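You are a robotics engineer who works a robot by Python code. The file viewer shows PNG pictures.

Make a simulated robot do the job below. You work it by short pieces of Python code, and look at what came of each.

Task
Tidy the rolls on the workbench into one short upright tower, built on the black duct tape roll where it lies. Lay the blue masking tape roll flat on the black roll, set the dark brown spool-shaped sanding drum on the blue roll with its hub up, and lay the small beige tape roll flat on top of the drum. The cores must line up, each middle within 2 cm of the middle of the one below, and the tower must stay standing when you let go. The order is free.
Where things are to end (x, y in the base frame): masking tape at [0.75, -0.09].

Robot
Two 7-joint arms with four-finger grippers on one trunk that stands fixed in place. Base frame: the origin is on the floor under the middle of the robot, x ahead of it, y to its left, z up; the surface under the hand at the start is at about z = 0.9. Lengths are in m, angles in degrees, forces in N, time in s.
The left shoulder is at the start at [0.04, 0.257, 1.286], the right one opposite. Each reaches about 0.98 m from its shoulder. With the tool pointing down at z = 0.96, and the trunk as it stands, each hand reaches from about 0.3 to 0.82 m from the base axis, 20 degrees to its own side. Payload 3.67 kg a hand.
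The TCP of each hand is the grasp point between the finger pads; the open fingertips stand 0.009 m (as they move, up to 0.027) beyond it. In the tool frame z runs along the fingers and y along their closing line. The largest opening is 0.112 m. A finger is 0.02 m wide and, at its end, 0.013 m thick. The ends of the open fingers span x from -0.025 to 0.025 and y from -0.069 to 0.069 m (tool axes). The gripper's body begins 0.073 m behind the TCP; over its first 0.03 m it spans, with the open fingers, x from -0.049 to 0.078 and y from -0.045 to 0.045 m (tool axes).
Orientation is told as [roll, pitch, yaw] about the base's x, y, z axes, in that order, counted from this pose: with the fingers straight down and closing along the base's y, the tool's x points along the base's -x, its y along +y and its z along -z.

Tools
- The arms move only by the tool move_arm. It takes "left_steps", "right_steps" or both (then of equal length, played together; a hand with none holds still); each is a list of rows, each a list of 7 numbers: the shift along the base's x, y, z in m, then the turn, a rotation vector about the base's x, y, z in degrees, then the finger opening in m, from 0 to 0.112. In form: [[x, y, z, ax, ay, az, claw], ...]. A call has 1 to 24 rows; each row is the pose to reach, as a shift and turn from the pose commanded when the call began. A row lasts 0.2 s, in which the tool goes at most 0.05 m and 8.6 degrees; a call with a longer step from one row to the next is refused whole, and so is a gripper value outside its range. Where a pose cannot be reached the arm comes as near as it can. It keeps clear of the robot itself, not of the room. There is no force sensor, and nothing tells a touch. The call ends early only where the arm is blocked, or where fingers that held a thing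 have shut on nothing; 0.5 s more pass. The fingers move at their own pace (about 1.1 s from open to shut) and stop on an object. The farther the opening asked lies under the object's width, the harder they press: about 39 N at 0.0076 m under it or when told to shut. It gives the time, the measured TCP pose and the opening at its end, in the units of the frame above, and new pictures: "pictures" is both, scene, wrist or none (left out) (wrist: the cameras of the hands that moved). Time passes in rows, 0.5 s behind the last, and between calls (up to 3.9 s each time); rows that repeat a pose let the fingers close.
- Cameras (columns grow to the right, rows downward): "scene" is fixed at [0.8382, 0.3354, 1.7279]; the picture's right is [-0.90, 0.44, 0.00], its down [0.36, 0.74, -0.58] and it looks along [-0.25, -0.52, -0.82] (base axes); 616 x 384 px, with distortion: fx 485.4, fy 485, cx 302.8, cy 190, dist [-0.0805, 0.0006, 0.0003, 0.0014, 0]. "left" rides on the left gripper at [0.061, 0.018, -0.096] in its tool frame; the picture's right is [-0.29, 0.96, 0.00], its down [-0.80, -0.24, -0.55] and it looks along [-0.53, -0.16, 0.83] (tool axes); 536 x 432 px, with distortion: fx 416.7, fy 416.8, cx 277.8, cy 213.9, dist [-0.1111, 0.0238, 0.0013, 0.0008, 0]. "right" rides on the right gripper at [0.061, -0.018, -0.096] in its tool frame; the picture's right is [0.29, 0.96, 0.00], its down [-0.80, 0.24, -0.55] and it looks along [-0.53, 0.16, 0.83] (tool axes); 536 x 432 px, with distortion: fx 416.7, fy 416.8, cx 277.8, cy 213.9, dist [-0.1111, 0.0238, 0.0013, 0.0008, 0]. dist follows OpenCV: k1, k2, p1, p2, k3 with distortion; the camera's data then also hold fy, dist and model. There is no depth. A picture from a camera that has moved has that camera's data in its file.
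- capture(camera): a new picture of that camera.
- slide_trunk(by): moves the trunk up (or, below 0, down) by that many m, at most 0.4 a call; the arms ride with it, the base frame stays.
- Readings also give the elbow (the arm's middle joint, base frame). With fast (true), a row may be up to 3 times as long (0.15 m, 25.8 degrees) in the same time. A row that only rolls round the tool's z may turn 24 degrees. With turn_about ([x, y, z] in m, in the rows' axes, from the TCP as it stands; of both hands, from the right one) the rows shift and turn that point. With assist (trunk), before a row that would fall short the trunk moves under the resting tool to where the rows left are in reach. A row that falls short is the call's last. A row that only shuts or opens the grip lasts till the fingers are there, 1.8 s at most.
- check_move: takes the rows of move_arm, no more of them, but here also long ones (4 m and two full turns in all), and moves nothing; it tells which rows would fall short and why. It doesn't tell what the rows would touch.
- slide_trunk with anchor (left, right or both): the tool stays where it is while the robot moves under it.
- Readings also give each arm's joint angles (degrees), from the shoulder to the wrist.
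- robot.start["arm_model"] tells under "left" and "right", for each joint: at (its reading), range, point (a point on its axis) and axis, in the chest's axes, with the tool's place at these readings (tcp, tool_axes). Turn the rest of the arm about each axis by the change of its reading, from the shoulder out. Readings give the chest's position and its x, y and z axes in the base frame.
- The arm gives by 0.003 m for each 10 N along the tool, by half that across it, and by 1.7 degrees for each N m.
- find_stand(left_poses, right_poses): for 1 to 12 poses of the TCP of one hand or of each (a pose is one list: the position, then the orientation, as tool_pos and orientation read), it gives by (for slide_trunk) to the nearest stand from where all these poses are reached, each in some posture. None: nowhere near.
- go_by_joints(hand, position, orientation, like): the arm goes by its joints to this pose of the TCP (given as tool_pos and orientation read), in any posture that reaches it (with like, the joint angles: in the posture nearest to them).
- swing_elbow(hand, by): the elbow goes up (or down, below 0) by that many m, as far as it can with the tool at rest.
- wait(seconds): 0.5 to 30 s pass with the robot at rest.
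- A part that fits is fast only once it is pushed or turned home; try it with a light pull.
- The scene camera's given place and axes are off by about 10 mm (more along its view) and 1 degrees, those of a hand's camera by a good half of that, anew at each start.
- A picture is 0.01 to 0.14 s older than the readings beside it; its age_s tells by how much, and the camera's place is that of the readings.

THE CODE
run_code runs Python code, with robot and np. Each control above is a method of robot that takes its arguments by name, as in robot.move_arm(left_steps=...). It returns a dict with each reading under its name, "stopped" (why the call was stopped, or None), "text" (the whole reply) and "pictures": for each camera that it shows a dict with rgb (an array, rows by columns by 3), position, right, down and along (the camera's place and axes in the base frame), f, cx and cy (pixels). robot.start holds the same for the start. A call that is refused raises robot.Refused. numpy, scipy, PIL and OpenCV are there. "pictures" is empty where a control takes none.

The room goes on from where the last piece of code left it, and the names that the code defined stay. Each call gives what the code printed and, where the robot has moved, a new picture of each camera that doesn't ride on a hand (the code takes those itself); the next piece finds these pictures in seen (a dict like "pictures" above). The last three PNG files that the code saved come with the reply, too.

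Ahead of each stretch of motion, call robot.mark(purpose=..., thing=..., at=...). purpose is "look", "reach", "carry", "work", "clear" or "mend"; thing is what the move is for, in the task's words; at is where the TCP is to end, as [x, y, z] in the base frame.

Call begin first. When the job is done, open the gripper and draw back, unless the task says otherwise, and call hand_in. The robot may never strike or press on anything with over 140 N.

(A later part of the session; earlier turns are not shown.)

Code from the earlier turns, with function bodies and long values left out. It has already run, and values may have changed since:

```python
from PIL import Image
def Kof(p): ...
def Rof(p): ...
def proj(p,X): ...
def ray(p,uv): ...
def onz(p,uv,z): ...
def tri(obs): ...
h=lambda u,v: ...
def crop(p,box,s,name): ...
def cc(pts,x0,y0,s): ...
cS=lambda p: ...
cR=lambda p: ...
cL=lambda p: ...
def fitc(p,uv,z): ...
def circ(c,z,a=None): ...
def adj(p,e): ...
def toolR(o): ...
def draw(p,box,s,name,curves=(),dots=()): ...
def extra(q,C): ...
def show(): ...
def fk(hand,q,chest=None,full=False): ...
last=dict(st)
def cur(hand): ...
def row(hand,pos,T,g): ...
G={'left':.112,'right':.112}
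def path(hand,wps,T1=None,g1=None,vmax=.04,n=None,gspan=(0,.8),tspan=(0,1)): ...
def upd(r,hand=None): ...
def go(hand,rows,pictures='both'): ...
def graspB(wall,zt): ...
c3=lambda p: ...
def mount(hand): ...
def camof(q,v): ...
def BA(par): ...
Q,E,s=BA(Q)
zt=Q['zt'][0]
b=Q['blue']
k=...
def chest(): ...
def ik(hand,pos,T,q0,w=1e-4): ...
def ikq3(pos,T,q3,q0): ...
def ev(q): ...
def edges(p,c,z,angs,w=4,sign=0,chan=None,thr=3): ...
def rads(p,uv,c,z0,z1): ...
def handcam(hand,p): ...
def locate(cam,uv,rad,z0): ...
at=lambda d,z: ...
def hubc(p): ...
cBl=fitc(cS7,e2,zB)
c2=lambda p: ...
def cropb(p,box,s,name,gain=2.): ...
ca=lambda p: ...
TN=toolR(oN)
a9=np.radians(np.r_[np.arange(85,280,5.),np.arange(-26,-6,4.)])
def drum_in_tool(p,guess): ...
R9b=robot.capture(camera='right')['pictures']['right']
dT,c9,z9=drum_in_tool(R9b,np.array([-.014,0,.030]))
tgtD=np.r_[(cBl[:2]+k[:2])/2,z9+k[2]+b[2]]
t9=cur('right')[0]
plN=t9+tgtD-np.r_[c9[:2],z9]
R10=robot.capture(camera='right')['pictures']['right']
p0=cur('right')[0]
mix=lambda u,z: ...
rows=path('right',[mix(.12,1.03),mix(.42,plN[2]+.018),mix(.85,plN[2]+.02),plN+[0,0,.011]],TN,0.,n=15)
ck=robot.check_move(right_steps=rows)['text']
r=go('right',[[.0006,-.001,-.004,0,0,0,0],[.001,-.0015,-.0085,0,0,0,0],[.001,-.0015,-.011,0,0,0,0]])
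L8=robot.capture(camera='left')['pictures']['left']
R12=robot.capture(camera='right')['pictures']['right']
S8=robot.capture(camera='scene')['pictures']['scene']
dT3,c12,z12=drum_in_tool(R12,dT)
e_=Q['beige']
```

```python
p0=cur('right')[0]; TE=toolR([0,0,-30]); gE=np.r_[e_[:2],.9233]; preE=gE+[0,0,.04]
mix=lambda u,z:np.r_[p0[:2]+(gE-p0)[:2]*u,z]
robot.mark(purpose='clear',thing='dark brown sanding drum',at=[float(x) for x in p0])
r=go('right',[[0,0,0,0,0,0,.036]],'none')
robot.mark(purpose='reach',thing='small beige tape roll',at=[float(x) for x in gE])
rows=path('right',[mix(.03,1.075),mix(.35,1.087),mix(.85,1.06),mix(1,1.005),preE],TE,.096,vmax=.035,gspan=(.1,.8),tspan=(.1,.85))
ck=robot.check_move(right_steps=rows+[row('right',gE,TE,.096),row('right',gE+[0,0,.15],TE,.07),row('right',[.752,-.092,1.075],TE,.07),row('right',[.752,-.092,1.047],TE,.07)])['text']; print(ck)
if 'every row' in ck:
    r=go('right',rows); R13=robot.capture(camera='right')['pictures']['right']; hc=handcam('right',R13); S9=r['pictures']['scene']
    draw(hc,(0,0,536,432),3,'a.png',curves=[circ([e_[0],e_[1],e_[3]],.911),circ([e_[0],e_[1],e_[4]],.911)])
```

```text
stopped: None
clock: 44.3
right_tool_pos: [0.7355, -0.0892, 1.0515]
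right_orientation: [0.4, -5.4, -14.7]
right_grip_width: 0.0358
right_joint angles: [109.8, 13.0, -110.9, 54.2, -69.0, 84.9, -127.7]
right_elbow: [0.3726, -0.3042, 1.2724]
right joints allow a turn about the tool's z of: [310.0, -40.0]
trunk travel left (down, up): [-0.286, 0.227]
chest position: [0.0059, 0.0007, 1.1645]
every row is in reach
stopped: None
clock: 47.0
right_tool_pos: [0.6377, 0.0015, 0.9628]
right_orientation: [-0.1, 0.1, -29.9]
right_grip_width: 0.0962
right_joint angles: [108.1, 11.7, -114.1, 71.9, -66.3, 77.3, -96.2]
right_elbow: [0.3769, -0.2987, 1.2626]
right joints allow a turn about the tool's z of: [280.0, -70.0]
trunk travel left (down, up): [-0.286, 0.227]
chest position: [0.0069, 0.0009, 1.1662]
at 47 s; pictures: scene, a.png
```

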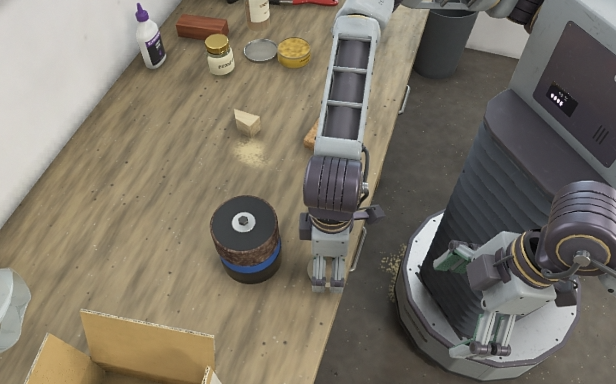

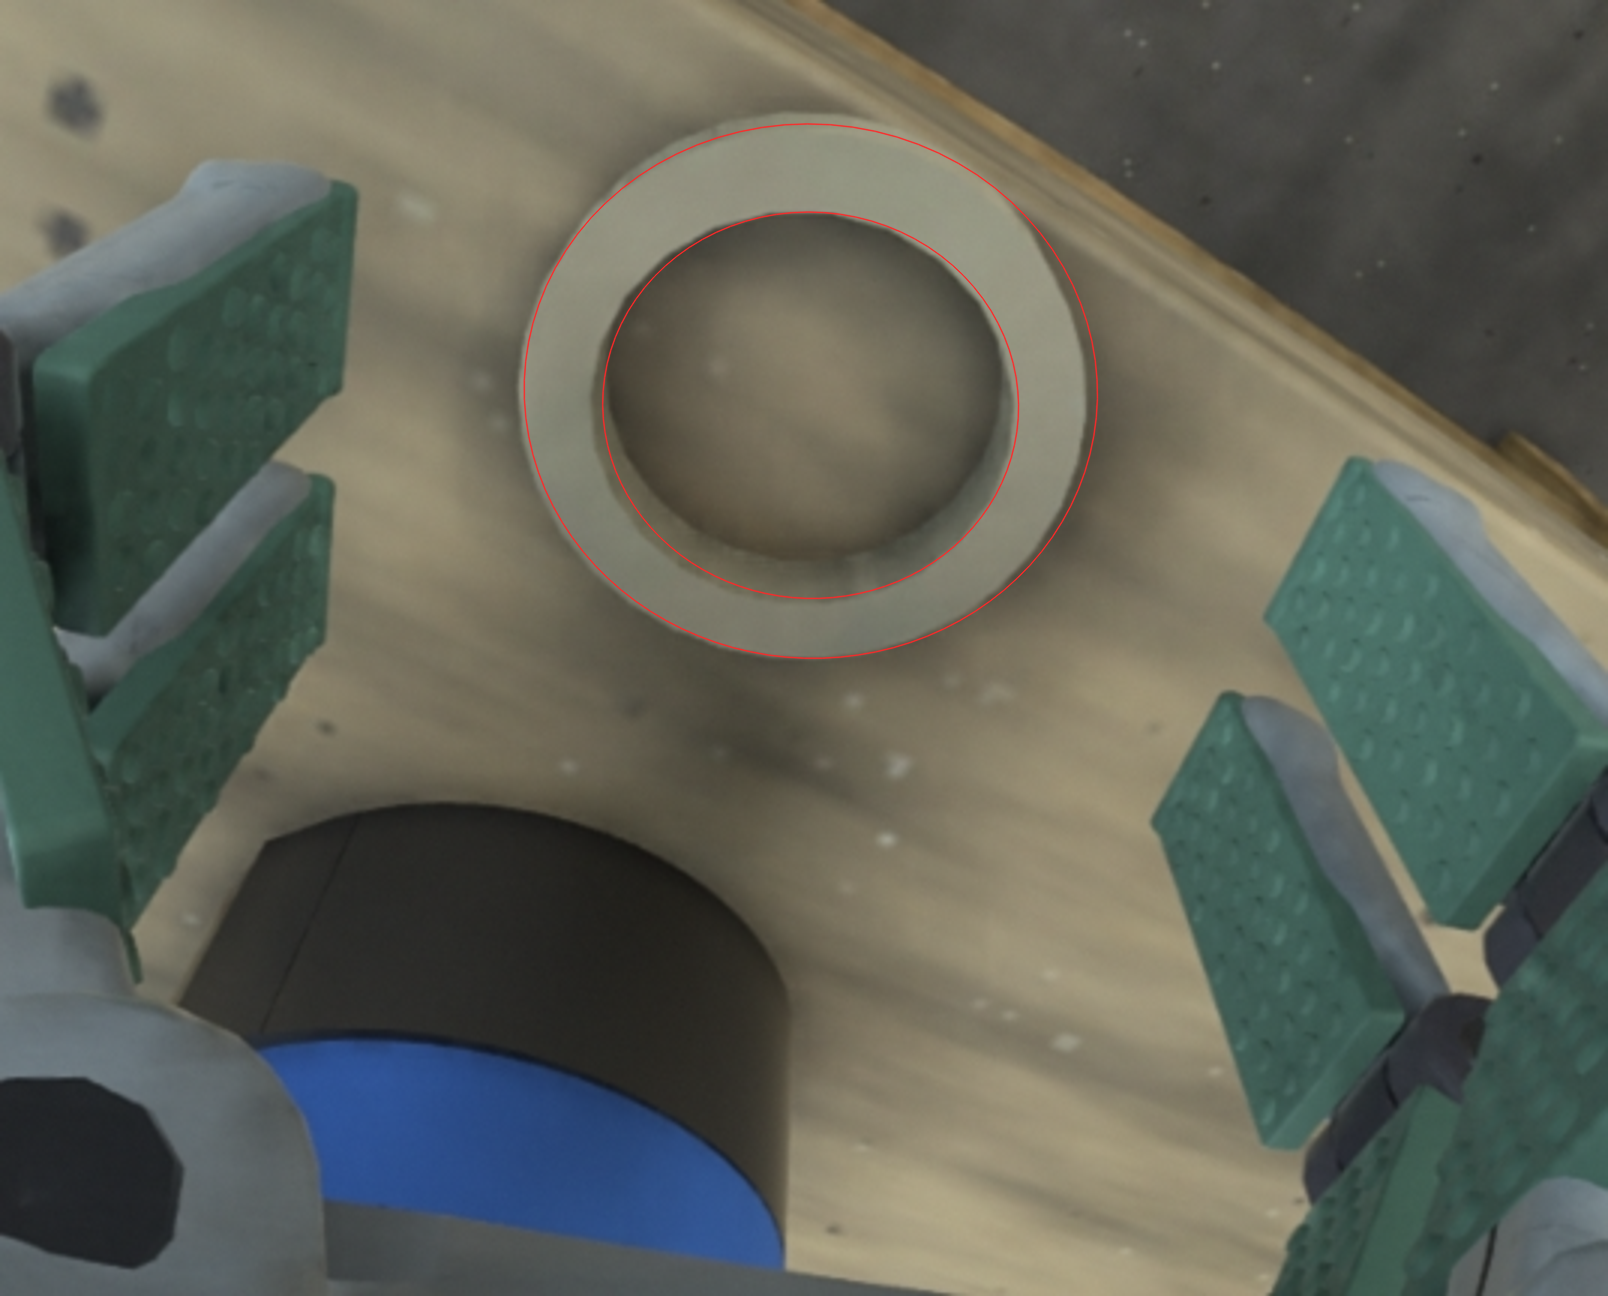

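```python
cE=fitc(hc,c3([(519,390),(1087,400),(805,659),(600,580),(1010,585),(580,225),(1040,245)]),.911); print(cE)
gE=np.r_[cE[:2],.9232]
robot.mark(purpose='reach',thing='small beige tape roll',at=[float(x) for x in gE])
rows=path('right',[gE],TE,.088,n=4)+[row('right',gE,TE,.0665)]
r=go('right',rows); R14=robot.capture(camera='right')['pictures']['right']; hc=handcam('right',R14); tE=cur('right')[0]
draw(hc,(0,0,536,432),3,'a.png',curves=[circ(cE,.911)])
cS9=adj(S9,Q['scene']); fe=edges(cS9,[.752,-.093,.0537],1.0225,np.radians(np.arange(0,360,8.)),w=3,sign=1,chan=[1,0,-1],thr=1); cDr=fitc(cS9,fe,1.0225); print(cDr)
```

```text
[ 0.6386 -0.0007  0.0364]
stopped: None
clock: 49.0
right_tool_pos: [0.6376, -0.0003, 0.9243]
right_orientation: [0.0, 0.2, -30.4]
right_grip_width: 0.0693
right_joint angles: [105.1, 11.6, -115.2, 72.0, -68.2, 74.3, -95.4]
right_elbow: [0.3791, -0.2987, 1.2448]
right joints allow a turn about the tool's z of: [280.0, -70.0]
trunk travel left (down, up): [-0.286, 0.227]
chest position: [0.0068, 0.0009, 1.1662]
[ 0.7525 -0.0935  0.0541]
at 49 s; pictures: scene, a.png
```

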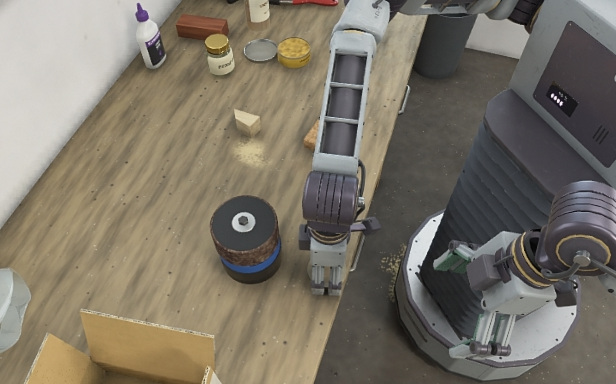

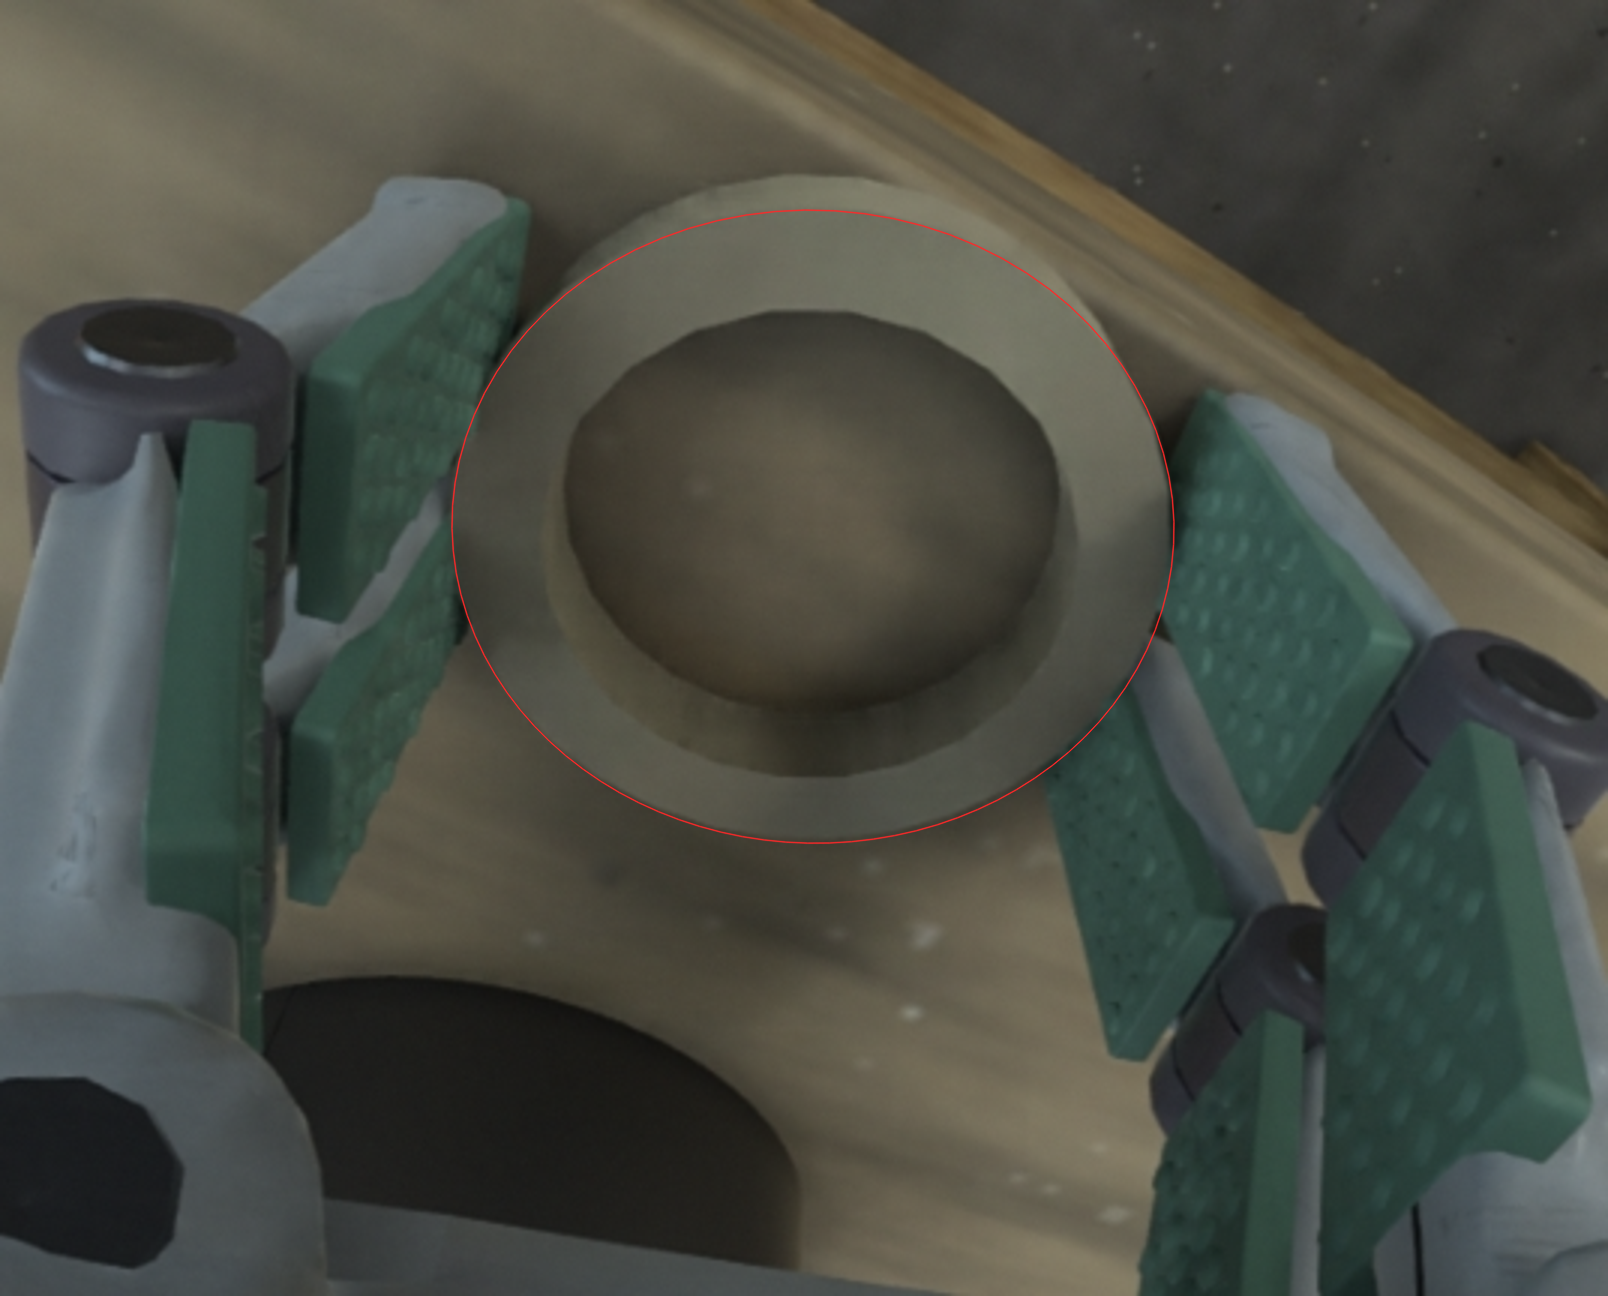

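```python
plE=np.r_[cDr[:2],1.0475]; p0=cur('right')[0]; mix=lambda u,z:np.r_[p0[:2]+(plE-p0)[:2]*u,z]
robot.mark(purpose='carry',thing='small beige tape roll',at=[float(x) for x in plE])
rows=path('right',[mix(0,.99),mix(.12,1.055),mix(.42,1.08),mix(.85,1.078),plE+[0,0,.014]],TE,.0665,vmax=.033)
ck=robot.check_move(right_steps=rows)['text']; print(ck)
if 'every row' in ck:
    r=go('right',rows); R15=robot.capture(camera='right')['pictures']['right']; hc=handcam('right',R15); L9=robot.capture(camera='left')['pictures']['left']
    draw(hc,(0,0,536,432),3,'a.png',curves=[circ([*cDr[:2],.0537],1.0225),circ([*cDr[:2],.0192],1.025)])
    Image.fromarray(L9['rgb']).crop((110,220,270,432)).rotate(180).resize((640,848),Image.BICUBIC).save('c.png')
```

```text
every row is in reach
stopped: None
clock: 52.7
right_tool_pos: [0.7535, -0.0936, 1.0605]
right_orientation: [0.1, 0.0, -29.9]
right_grip_width: 0.0693
right_joint angles: [106.5, 4.8, -110.6, 35.2, -65.2, 92.5, -122.0]
right_elbow: [0.3832, -0.258, 1.2536]
right joints allow a turn about the tool's z of: [300.0, -50.0]
trunk travel left (down, up): [-0.286, 0.227]
chest position: [0.0059, 0.0007, 1.1646]
at 53 s; pictures: scene, a.png, c.png
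```

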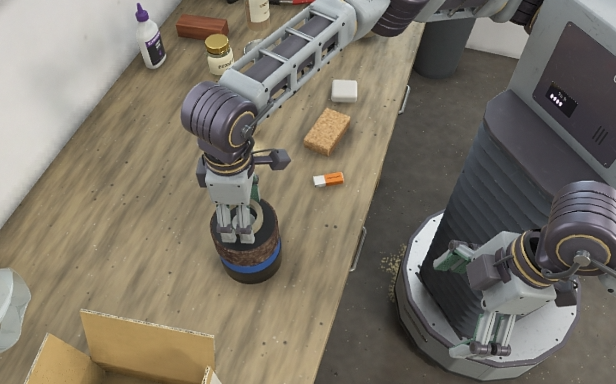

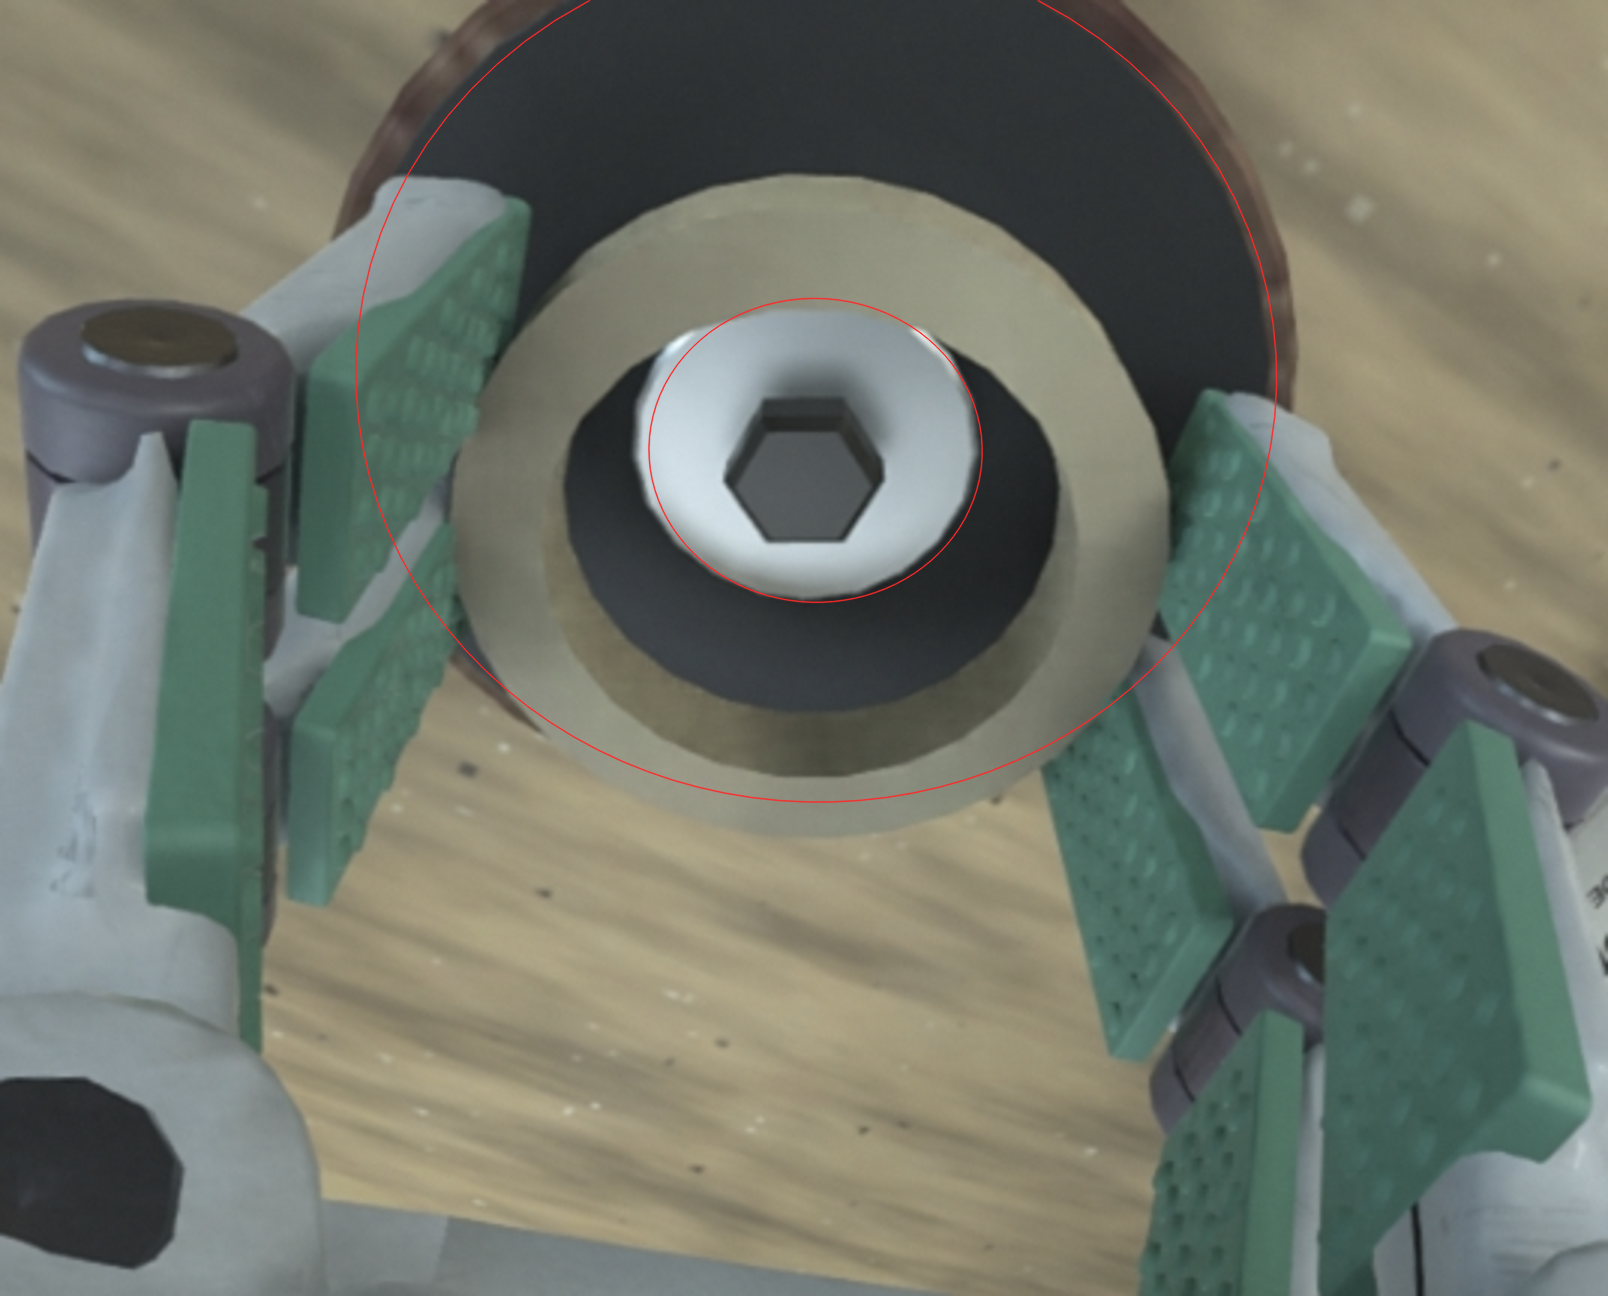

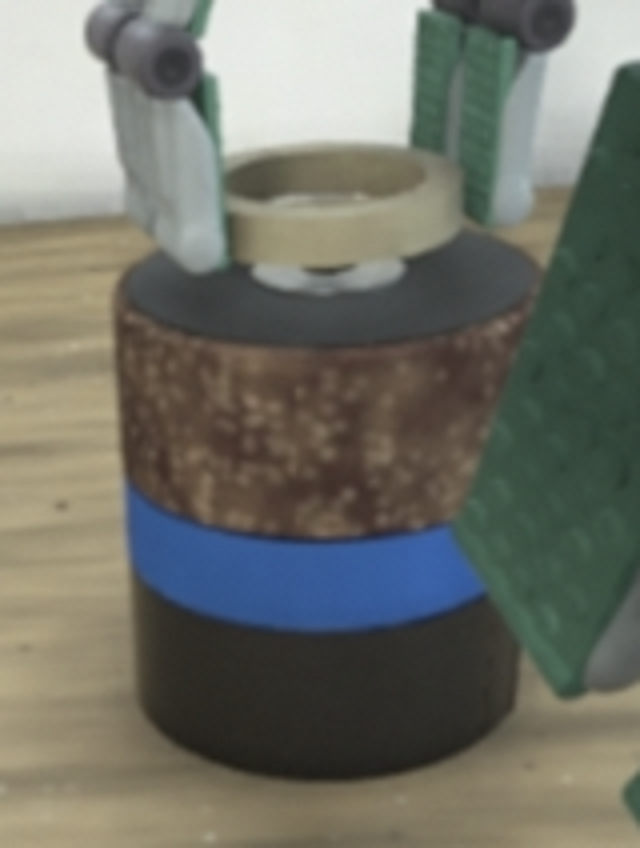

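```python
fe=edges(hc,[*cDr[:2],.0537],1.0225,np.radians(np.r_[np.arange(88,135,3.),np.arange(198,225,3.),np.arange(-70,-58,3.)]),w=6,sign=1,chan=[1,0,-1],thr=.8)
cF,zF=locate(hc,fe,.0537,1.0225); t=cur('right')[0]
zE=t[2]-.9237+.911; cE2=fitc(hc,c3([(454,525),(1170,530),(810,838),(600,773),(1040,768)]),zE); print(cF,zF,cE2,zE-.0125-zF)
dv=np.r_[np.clip(cF[:2]-cE2[:2],-.003,.003),-np.clip(zE-.0125-zF,.012,.0145)-.0003]; print(dv)
r=go('right',[[*map(float,dv*[.6,.6,.4]),0,0,0,.0665],[*map(float,dv*[1,1,.8]),0,0,0,.0665],[*map(float,dv),0,0,0,.0665]])
L10=robot.capture(camera='left')['pictures']['left']; draw(r['pictures']['right'],(0,0,536,432),2,'a.png')
Image.fromarray(L10['rgb']).crop((110,220,270,432)).rotate(180).resize((640,848),Image.BICUBIC).save('c.png')
```

```text
[ 0.7516 -0.0945  0.0537] 1.0230611716667743 [ 0.7539 -0.0938  0.0359] 0.01223882833322576
[-0.0023 -0.0007 -0.0125]
stopped: None
clock: 53.6
right_tool_pos: [0.7497, -0.093, 1.048]
right_orientation: [0.1, 0.1, -29.9]
right_grip_width: 0.0693
right_joint angles: [106.1, 6.3, -110.7, 38.4, -65.5, 91.0, -120.6]
right_elbow: [0.3803, -0.266, 1.2512]
right joints allow a turn about the tool's z of: [300.0, -50.0]
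trunk travel left (down, up): [-0.286, 0.227]
chest position: [0.006, 0.0009, 1.1646]
at 54 s; pictures: scene, a.png, c.png
```

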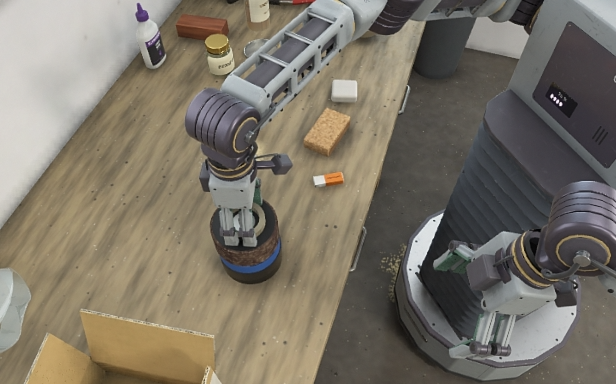

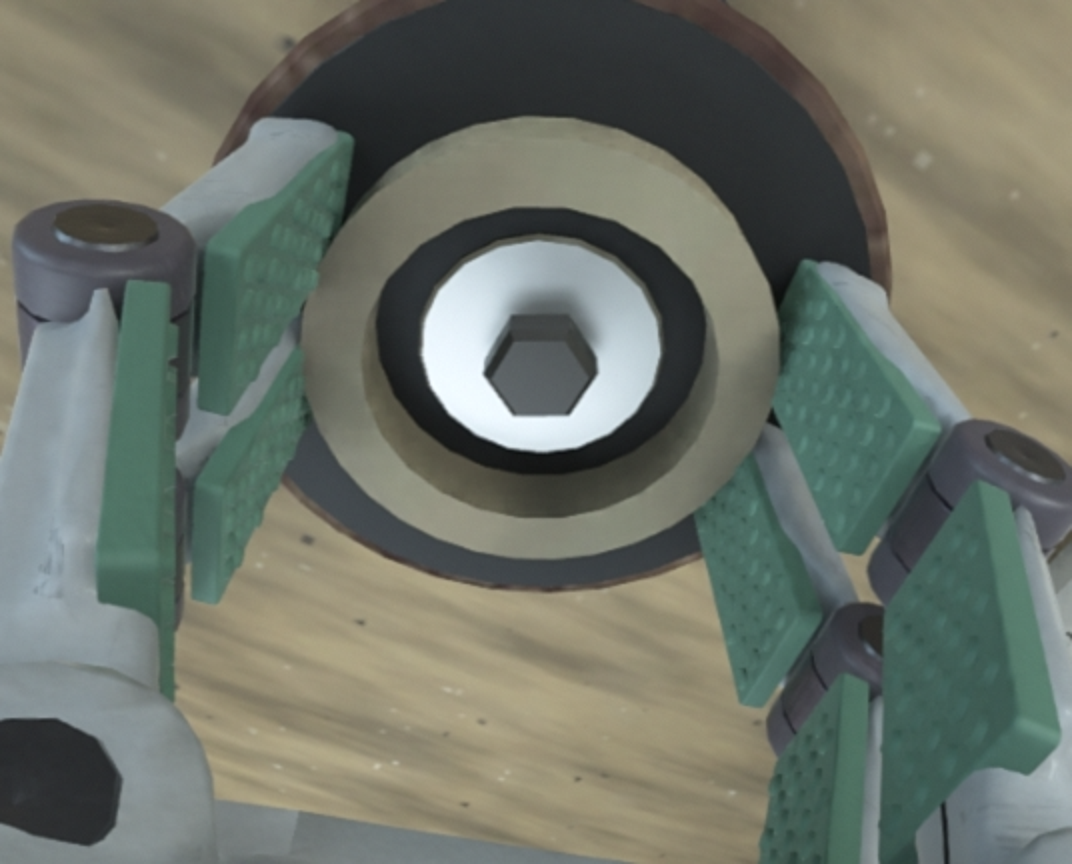

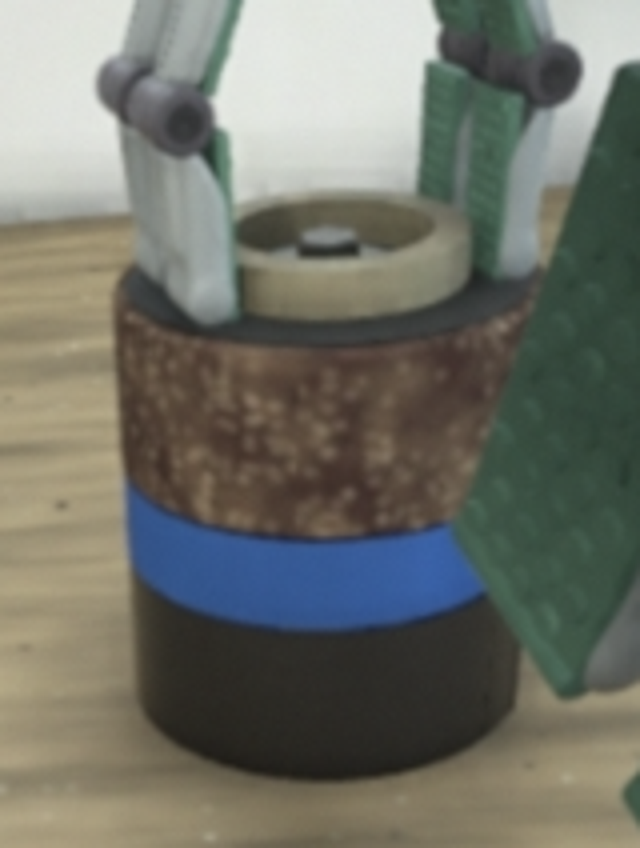

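```python
p0=cur('right')[0]; homeR=np.array([.56,-.22,1.16])
robot.mark(purpose='clear',thing='small beige tape roll',at=[float(x) for x in homeR])
G['right']=.096
rows=[[0,0,0,0,0,0,.096]]+path('right',[p0+[-.004,-.001,.028],p0+[-.04,-.02,.065],homeR],toolR([0,-15,0]),.112,vmax=.045,gspan=(0,.4),tspan=(.15,1))
ck=robot.check_move(right_steps=rows)['text']; print(ck)
if 'every row' in ck:
    r=go('right',rows)
    SF=robot.capture(camera='scene')['pictures']['scene']; LF=robot.capture(camera='left')['pictures']['left']; RF=robot.capture(camera='right')['pictures']['right']
    cSF=adj(SF,Q['scene']); A=np.radians(np.arange(0,360,8.))
    print('black',k[:2],'blue',cBl[:2])
    print('drum',fitc(cSF,edges(cSF,[*cDr[:2],.0537],1.0225,A,w=2.4,sign=1,chan=[1,0,-1],thr=1),1.0225))
    print('beige',fitc(cSF,edges(cSF,[*cDr[:2],.0362],1.035,np.radians(np.arange(175,345,6.)),w=2.4,sign=-1),1.035))
    draw(cSF,(0,0,616,384),2,'a.png',curves=[circ([k[0],k[1],k[3]],zt,np.radians(np.arange(-5,165,4.)))])
    Image.fromarray(LF['rgb']).crop((110,220,270,432)).rotate(180).resize((640,848),Image.BICUBIC).save('b.png')
    Image.fromarray(RF['rgb']).rotate(180).resize((1072,864),Image.BICUBIC).save('c.png')
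```

```text
every row is in reach
stopped: None
clock: 57.4
right_tool_pos: [0.5613, -0.2219, 1.1606]
right_orientation: [-0.2, -15.0, 0.3]
right_grip_width: 0.11
right_joint angles: [131.6, 51.4, -110.1, 105.8, -74.3, 86.8, -129.2]
right_elbow: [0.2291, -0.5096, 1.3212]
right joints allow a turn about the tool's z of: [310.0, -40.0]
trunk travel left (down, up): [-0.286, 0.227]
chest position: [0.0054, -0.0012, 1.165]
black [ 0.7505 -0.0925] blue [ 0.7518 -0.0916]
drum [ 0.7524 -0.0935  0.0542]
beige [ 0.7519 -0.0928  0.036 ]
at 57 s; pictures: scene, a.png, b.png, c.png
```

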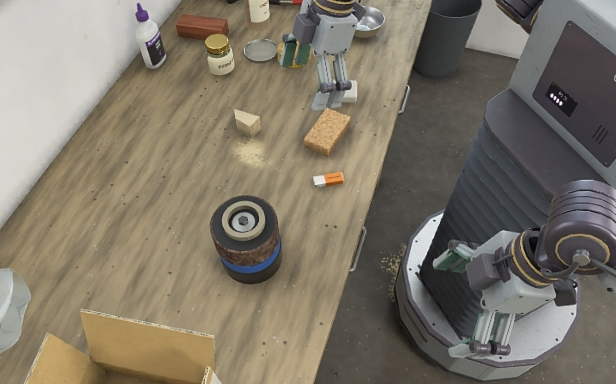

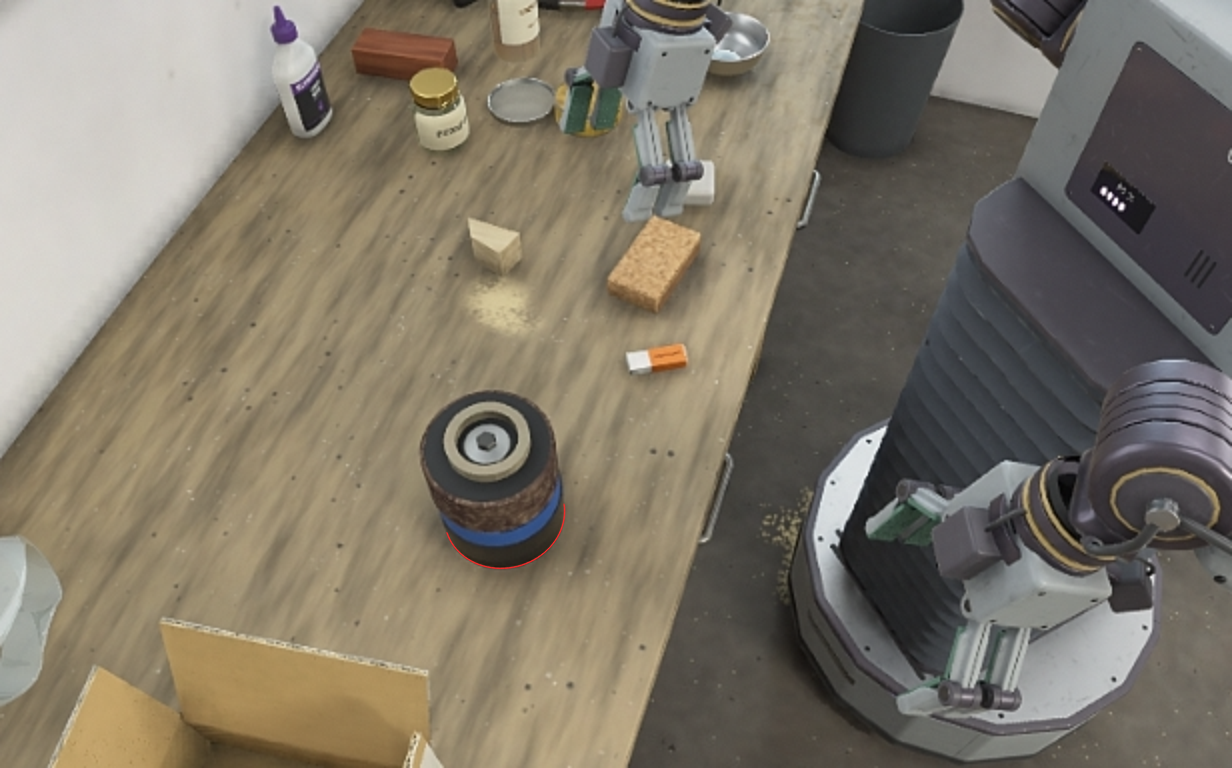

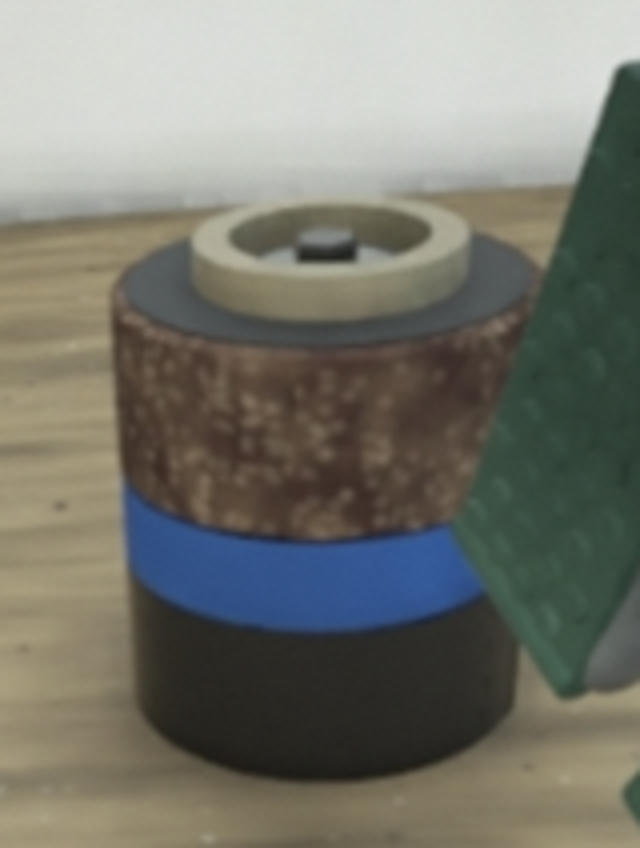

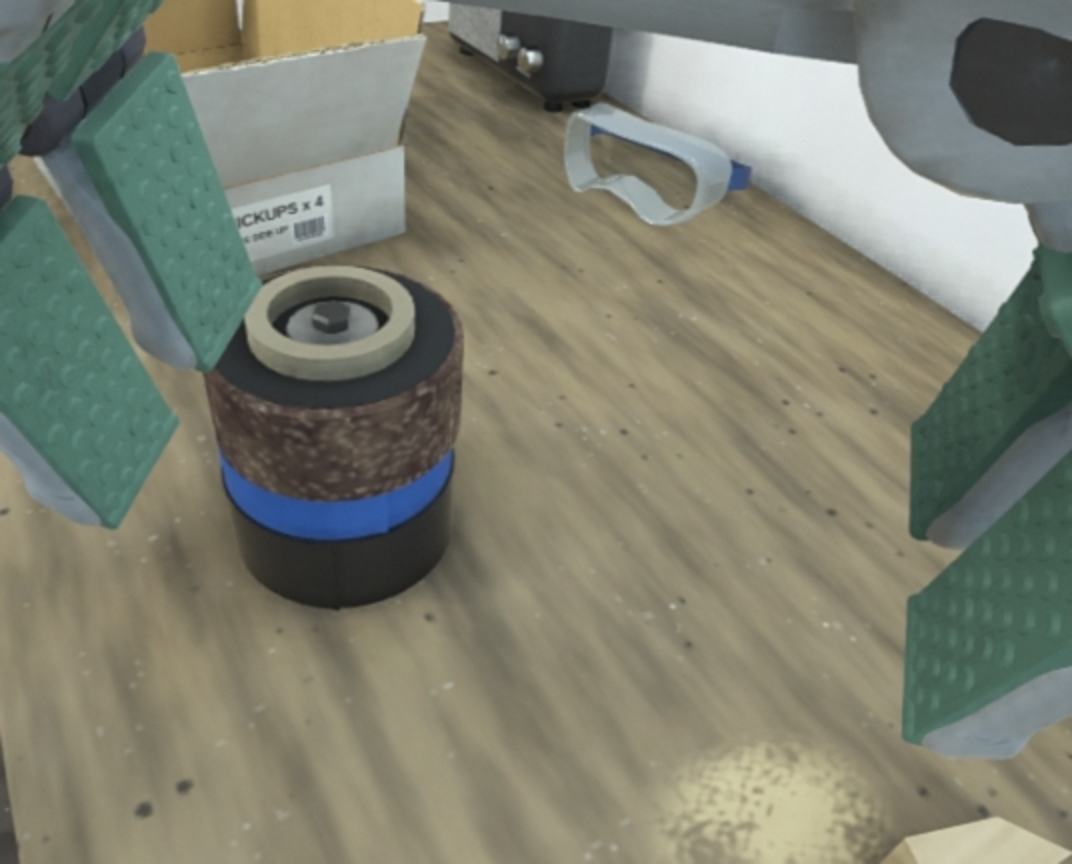

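Request:
hand_in()

```text
Handed in.
```

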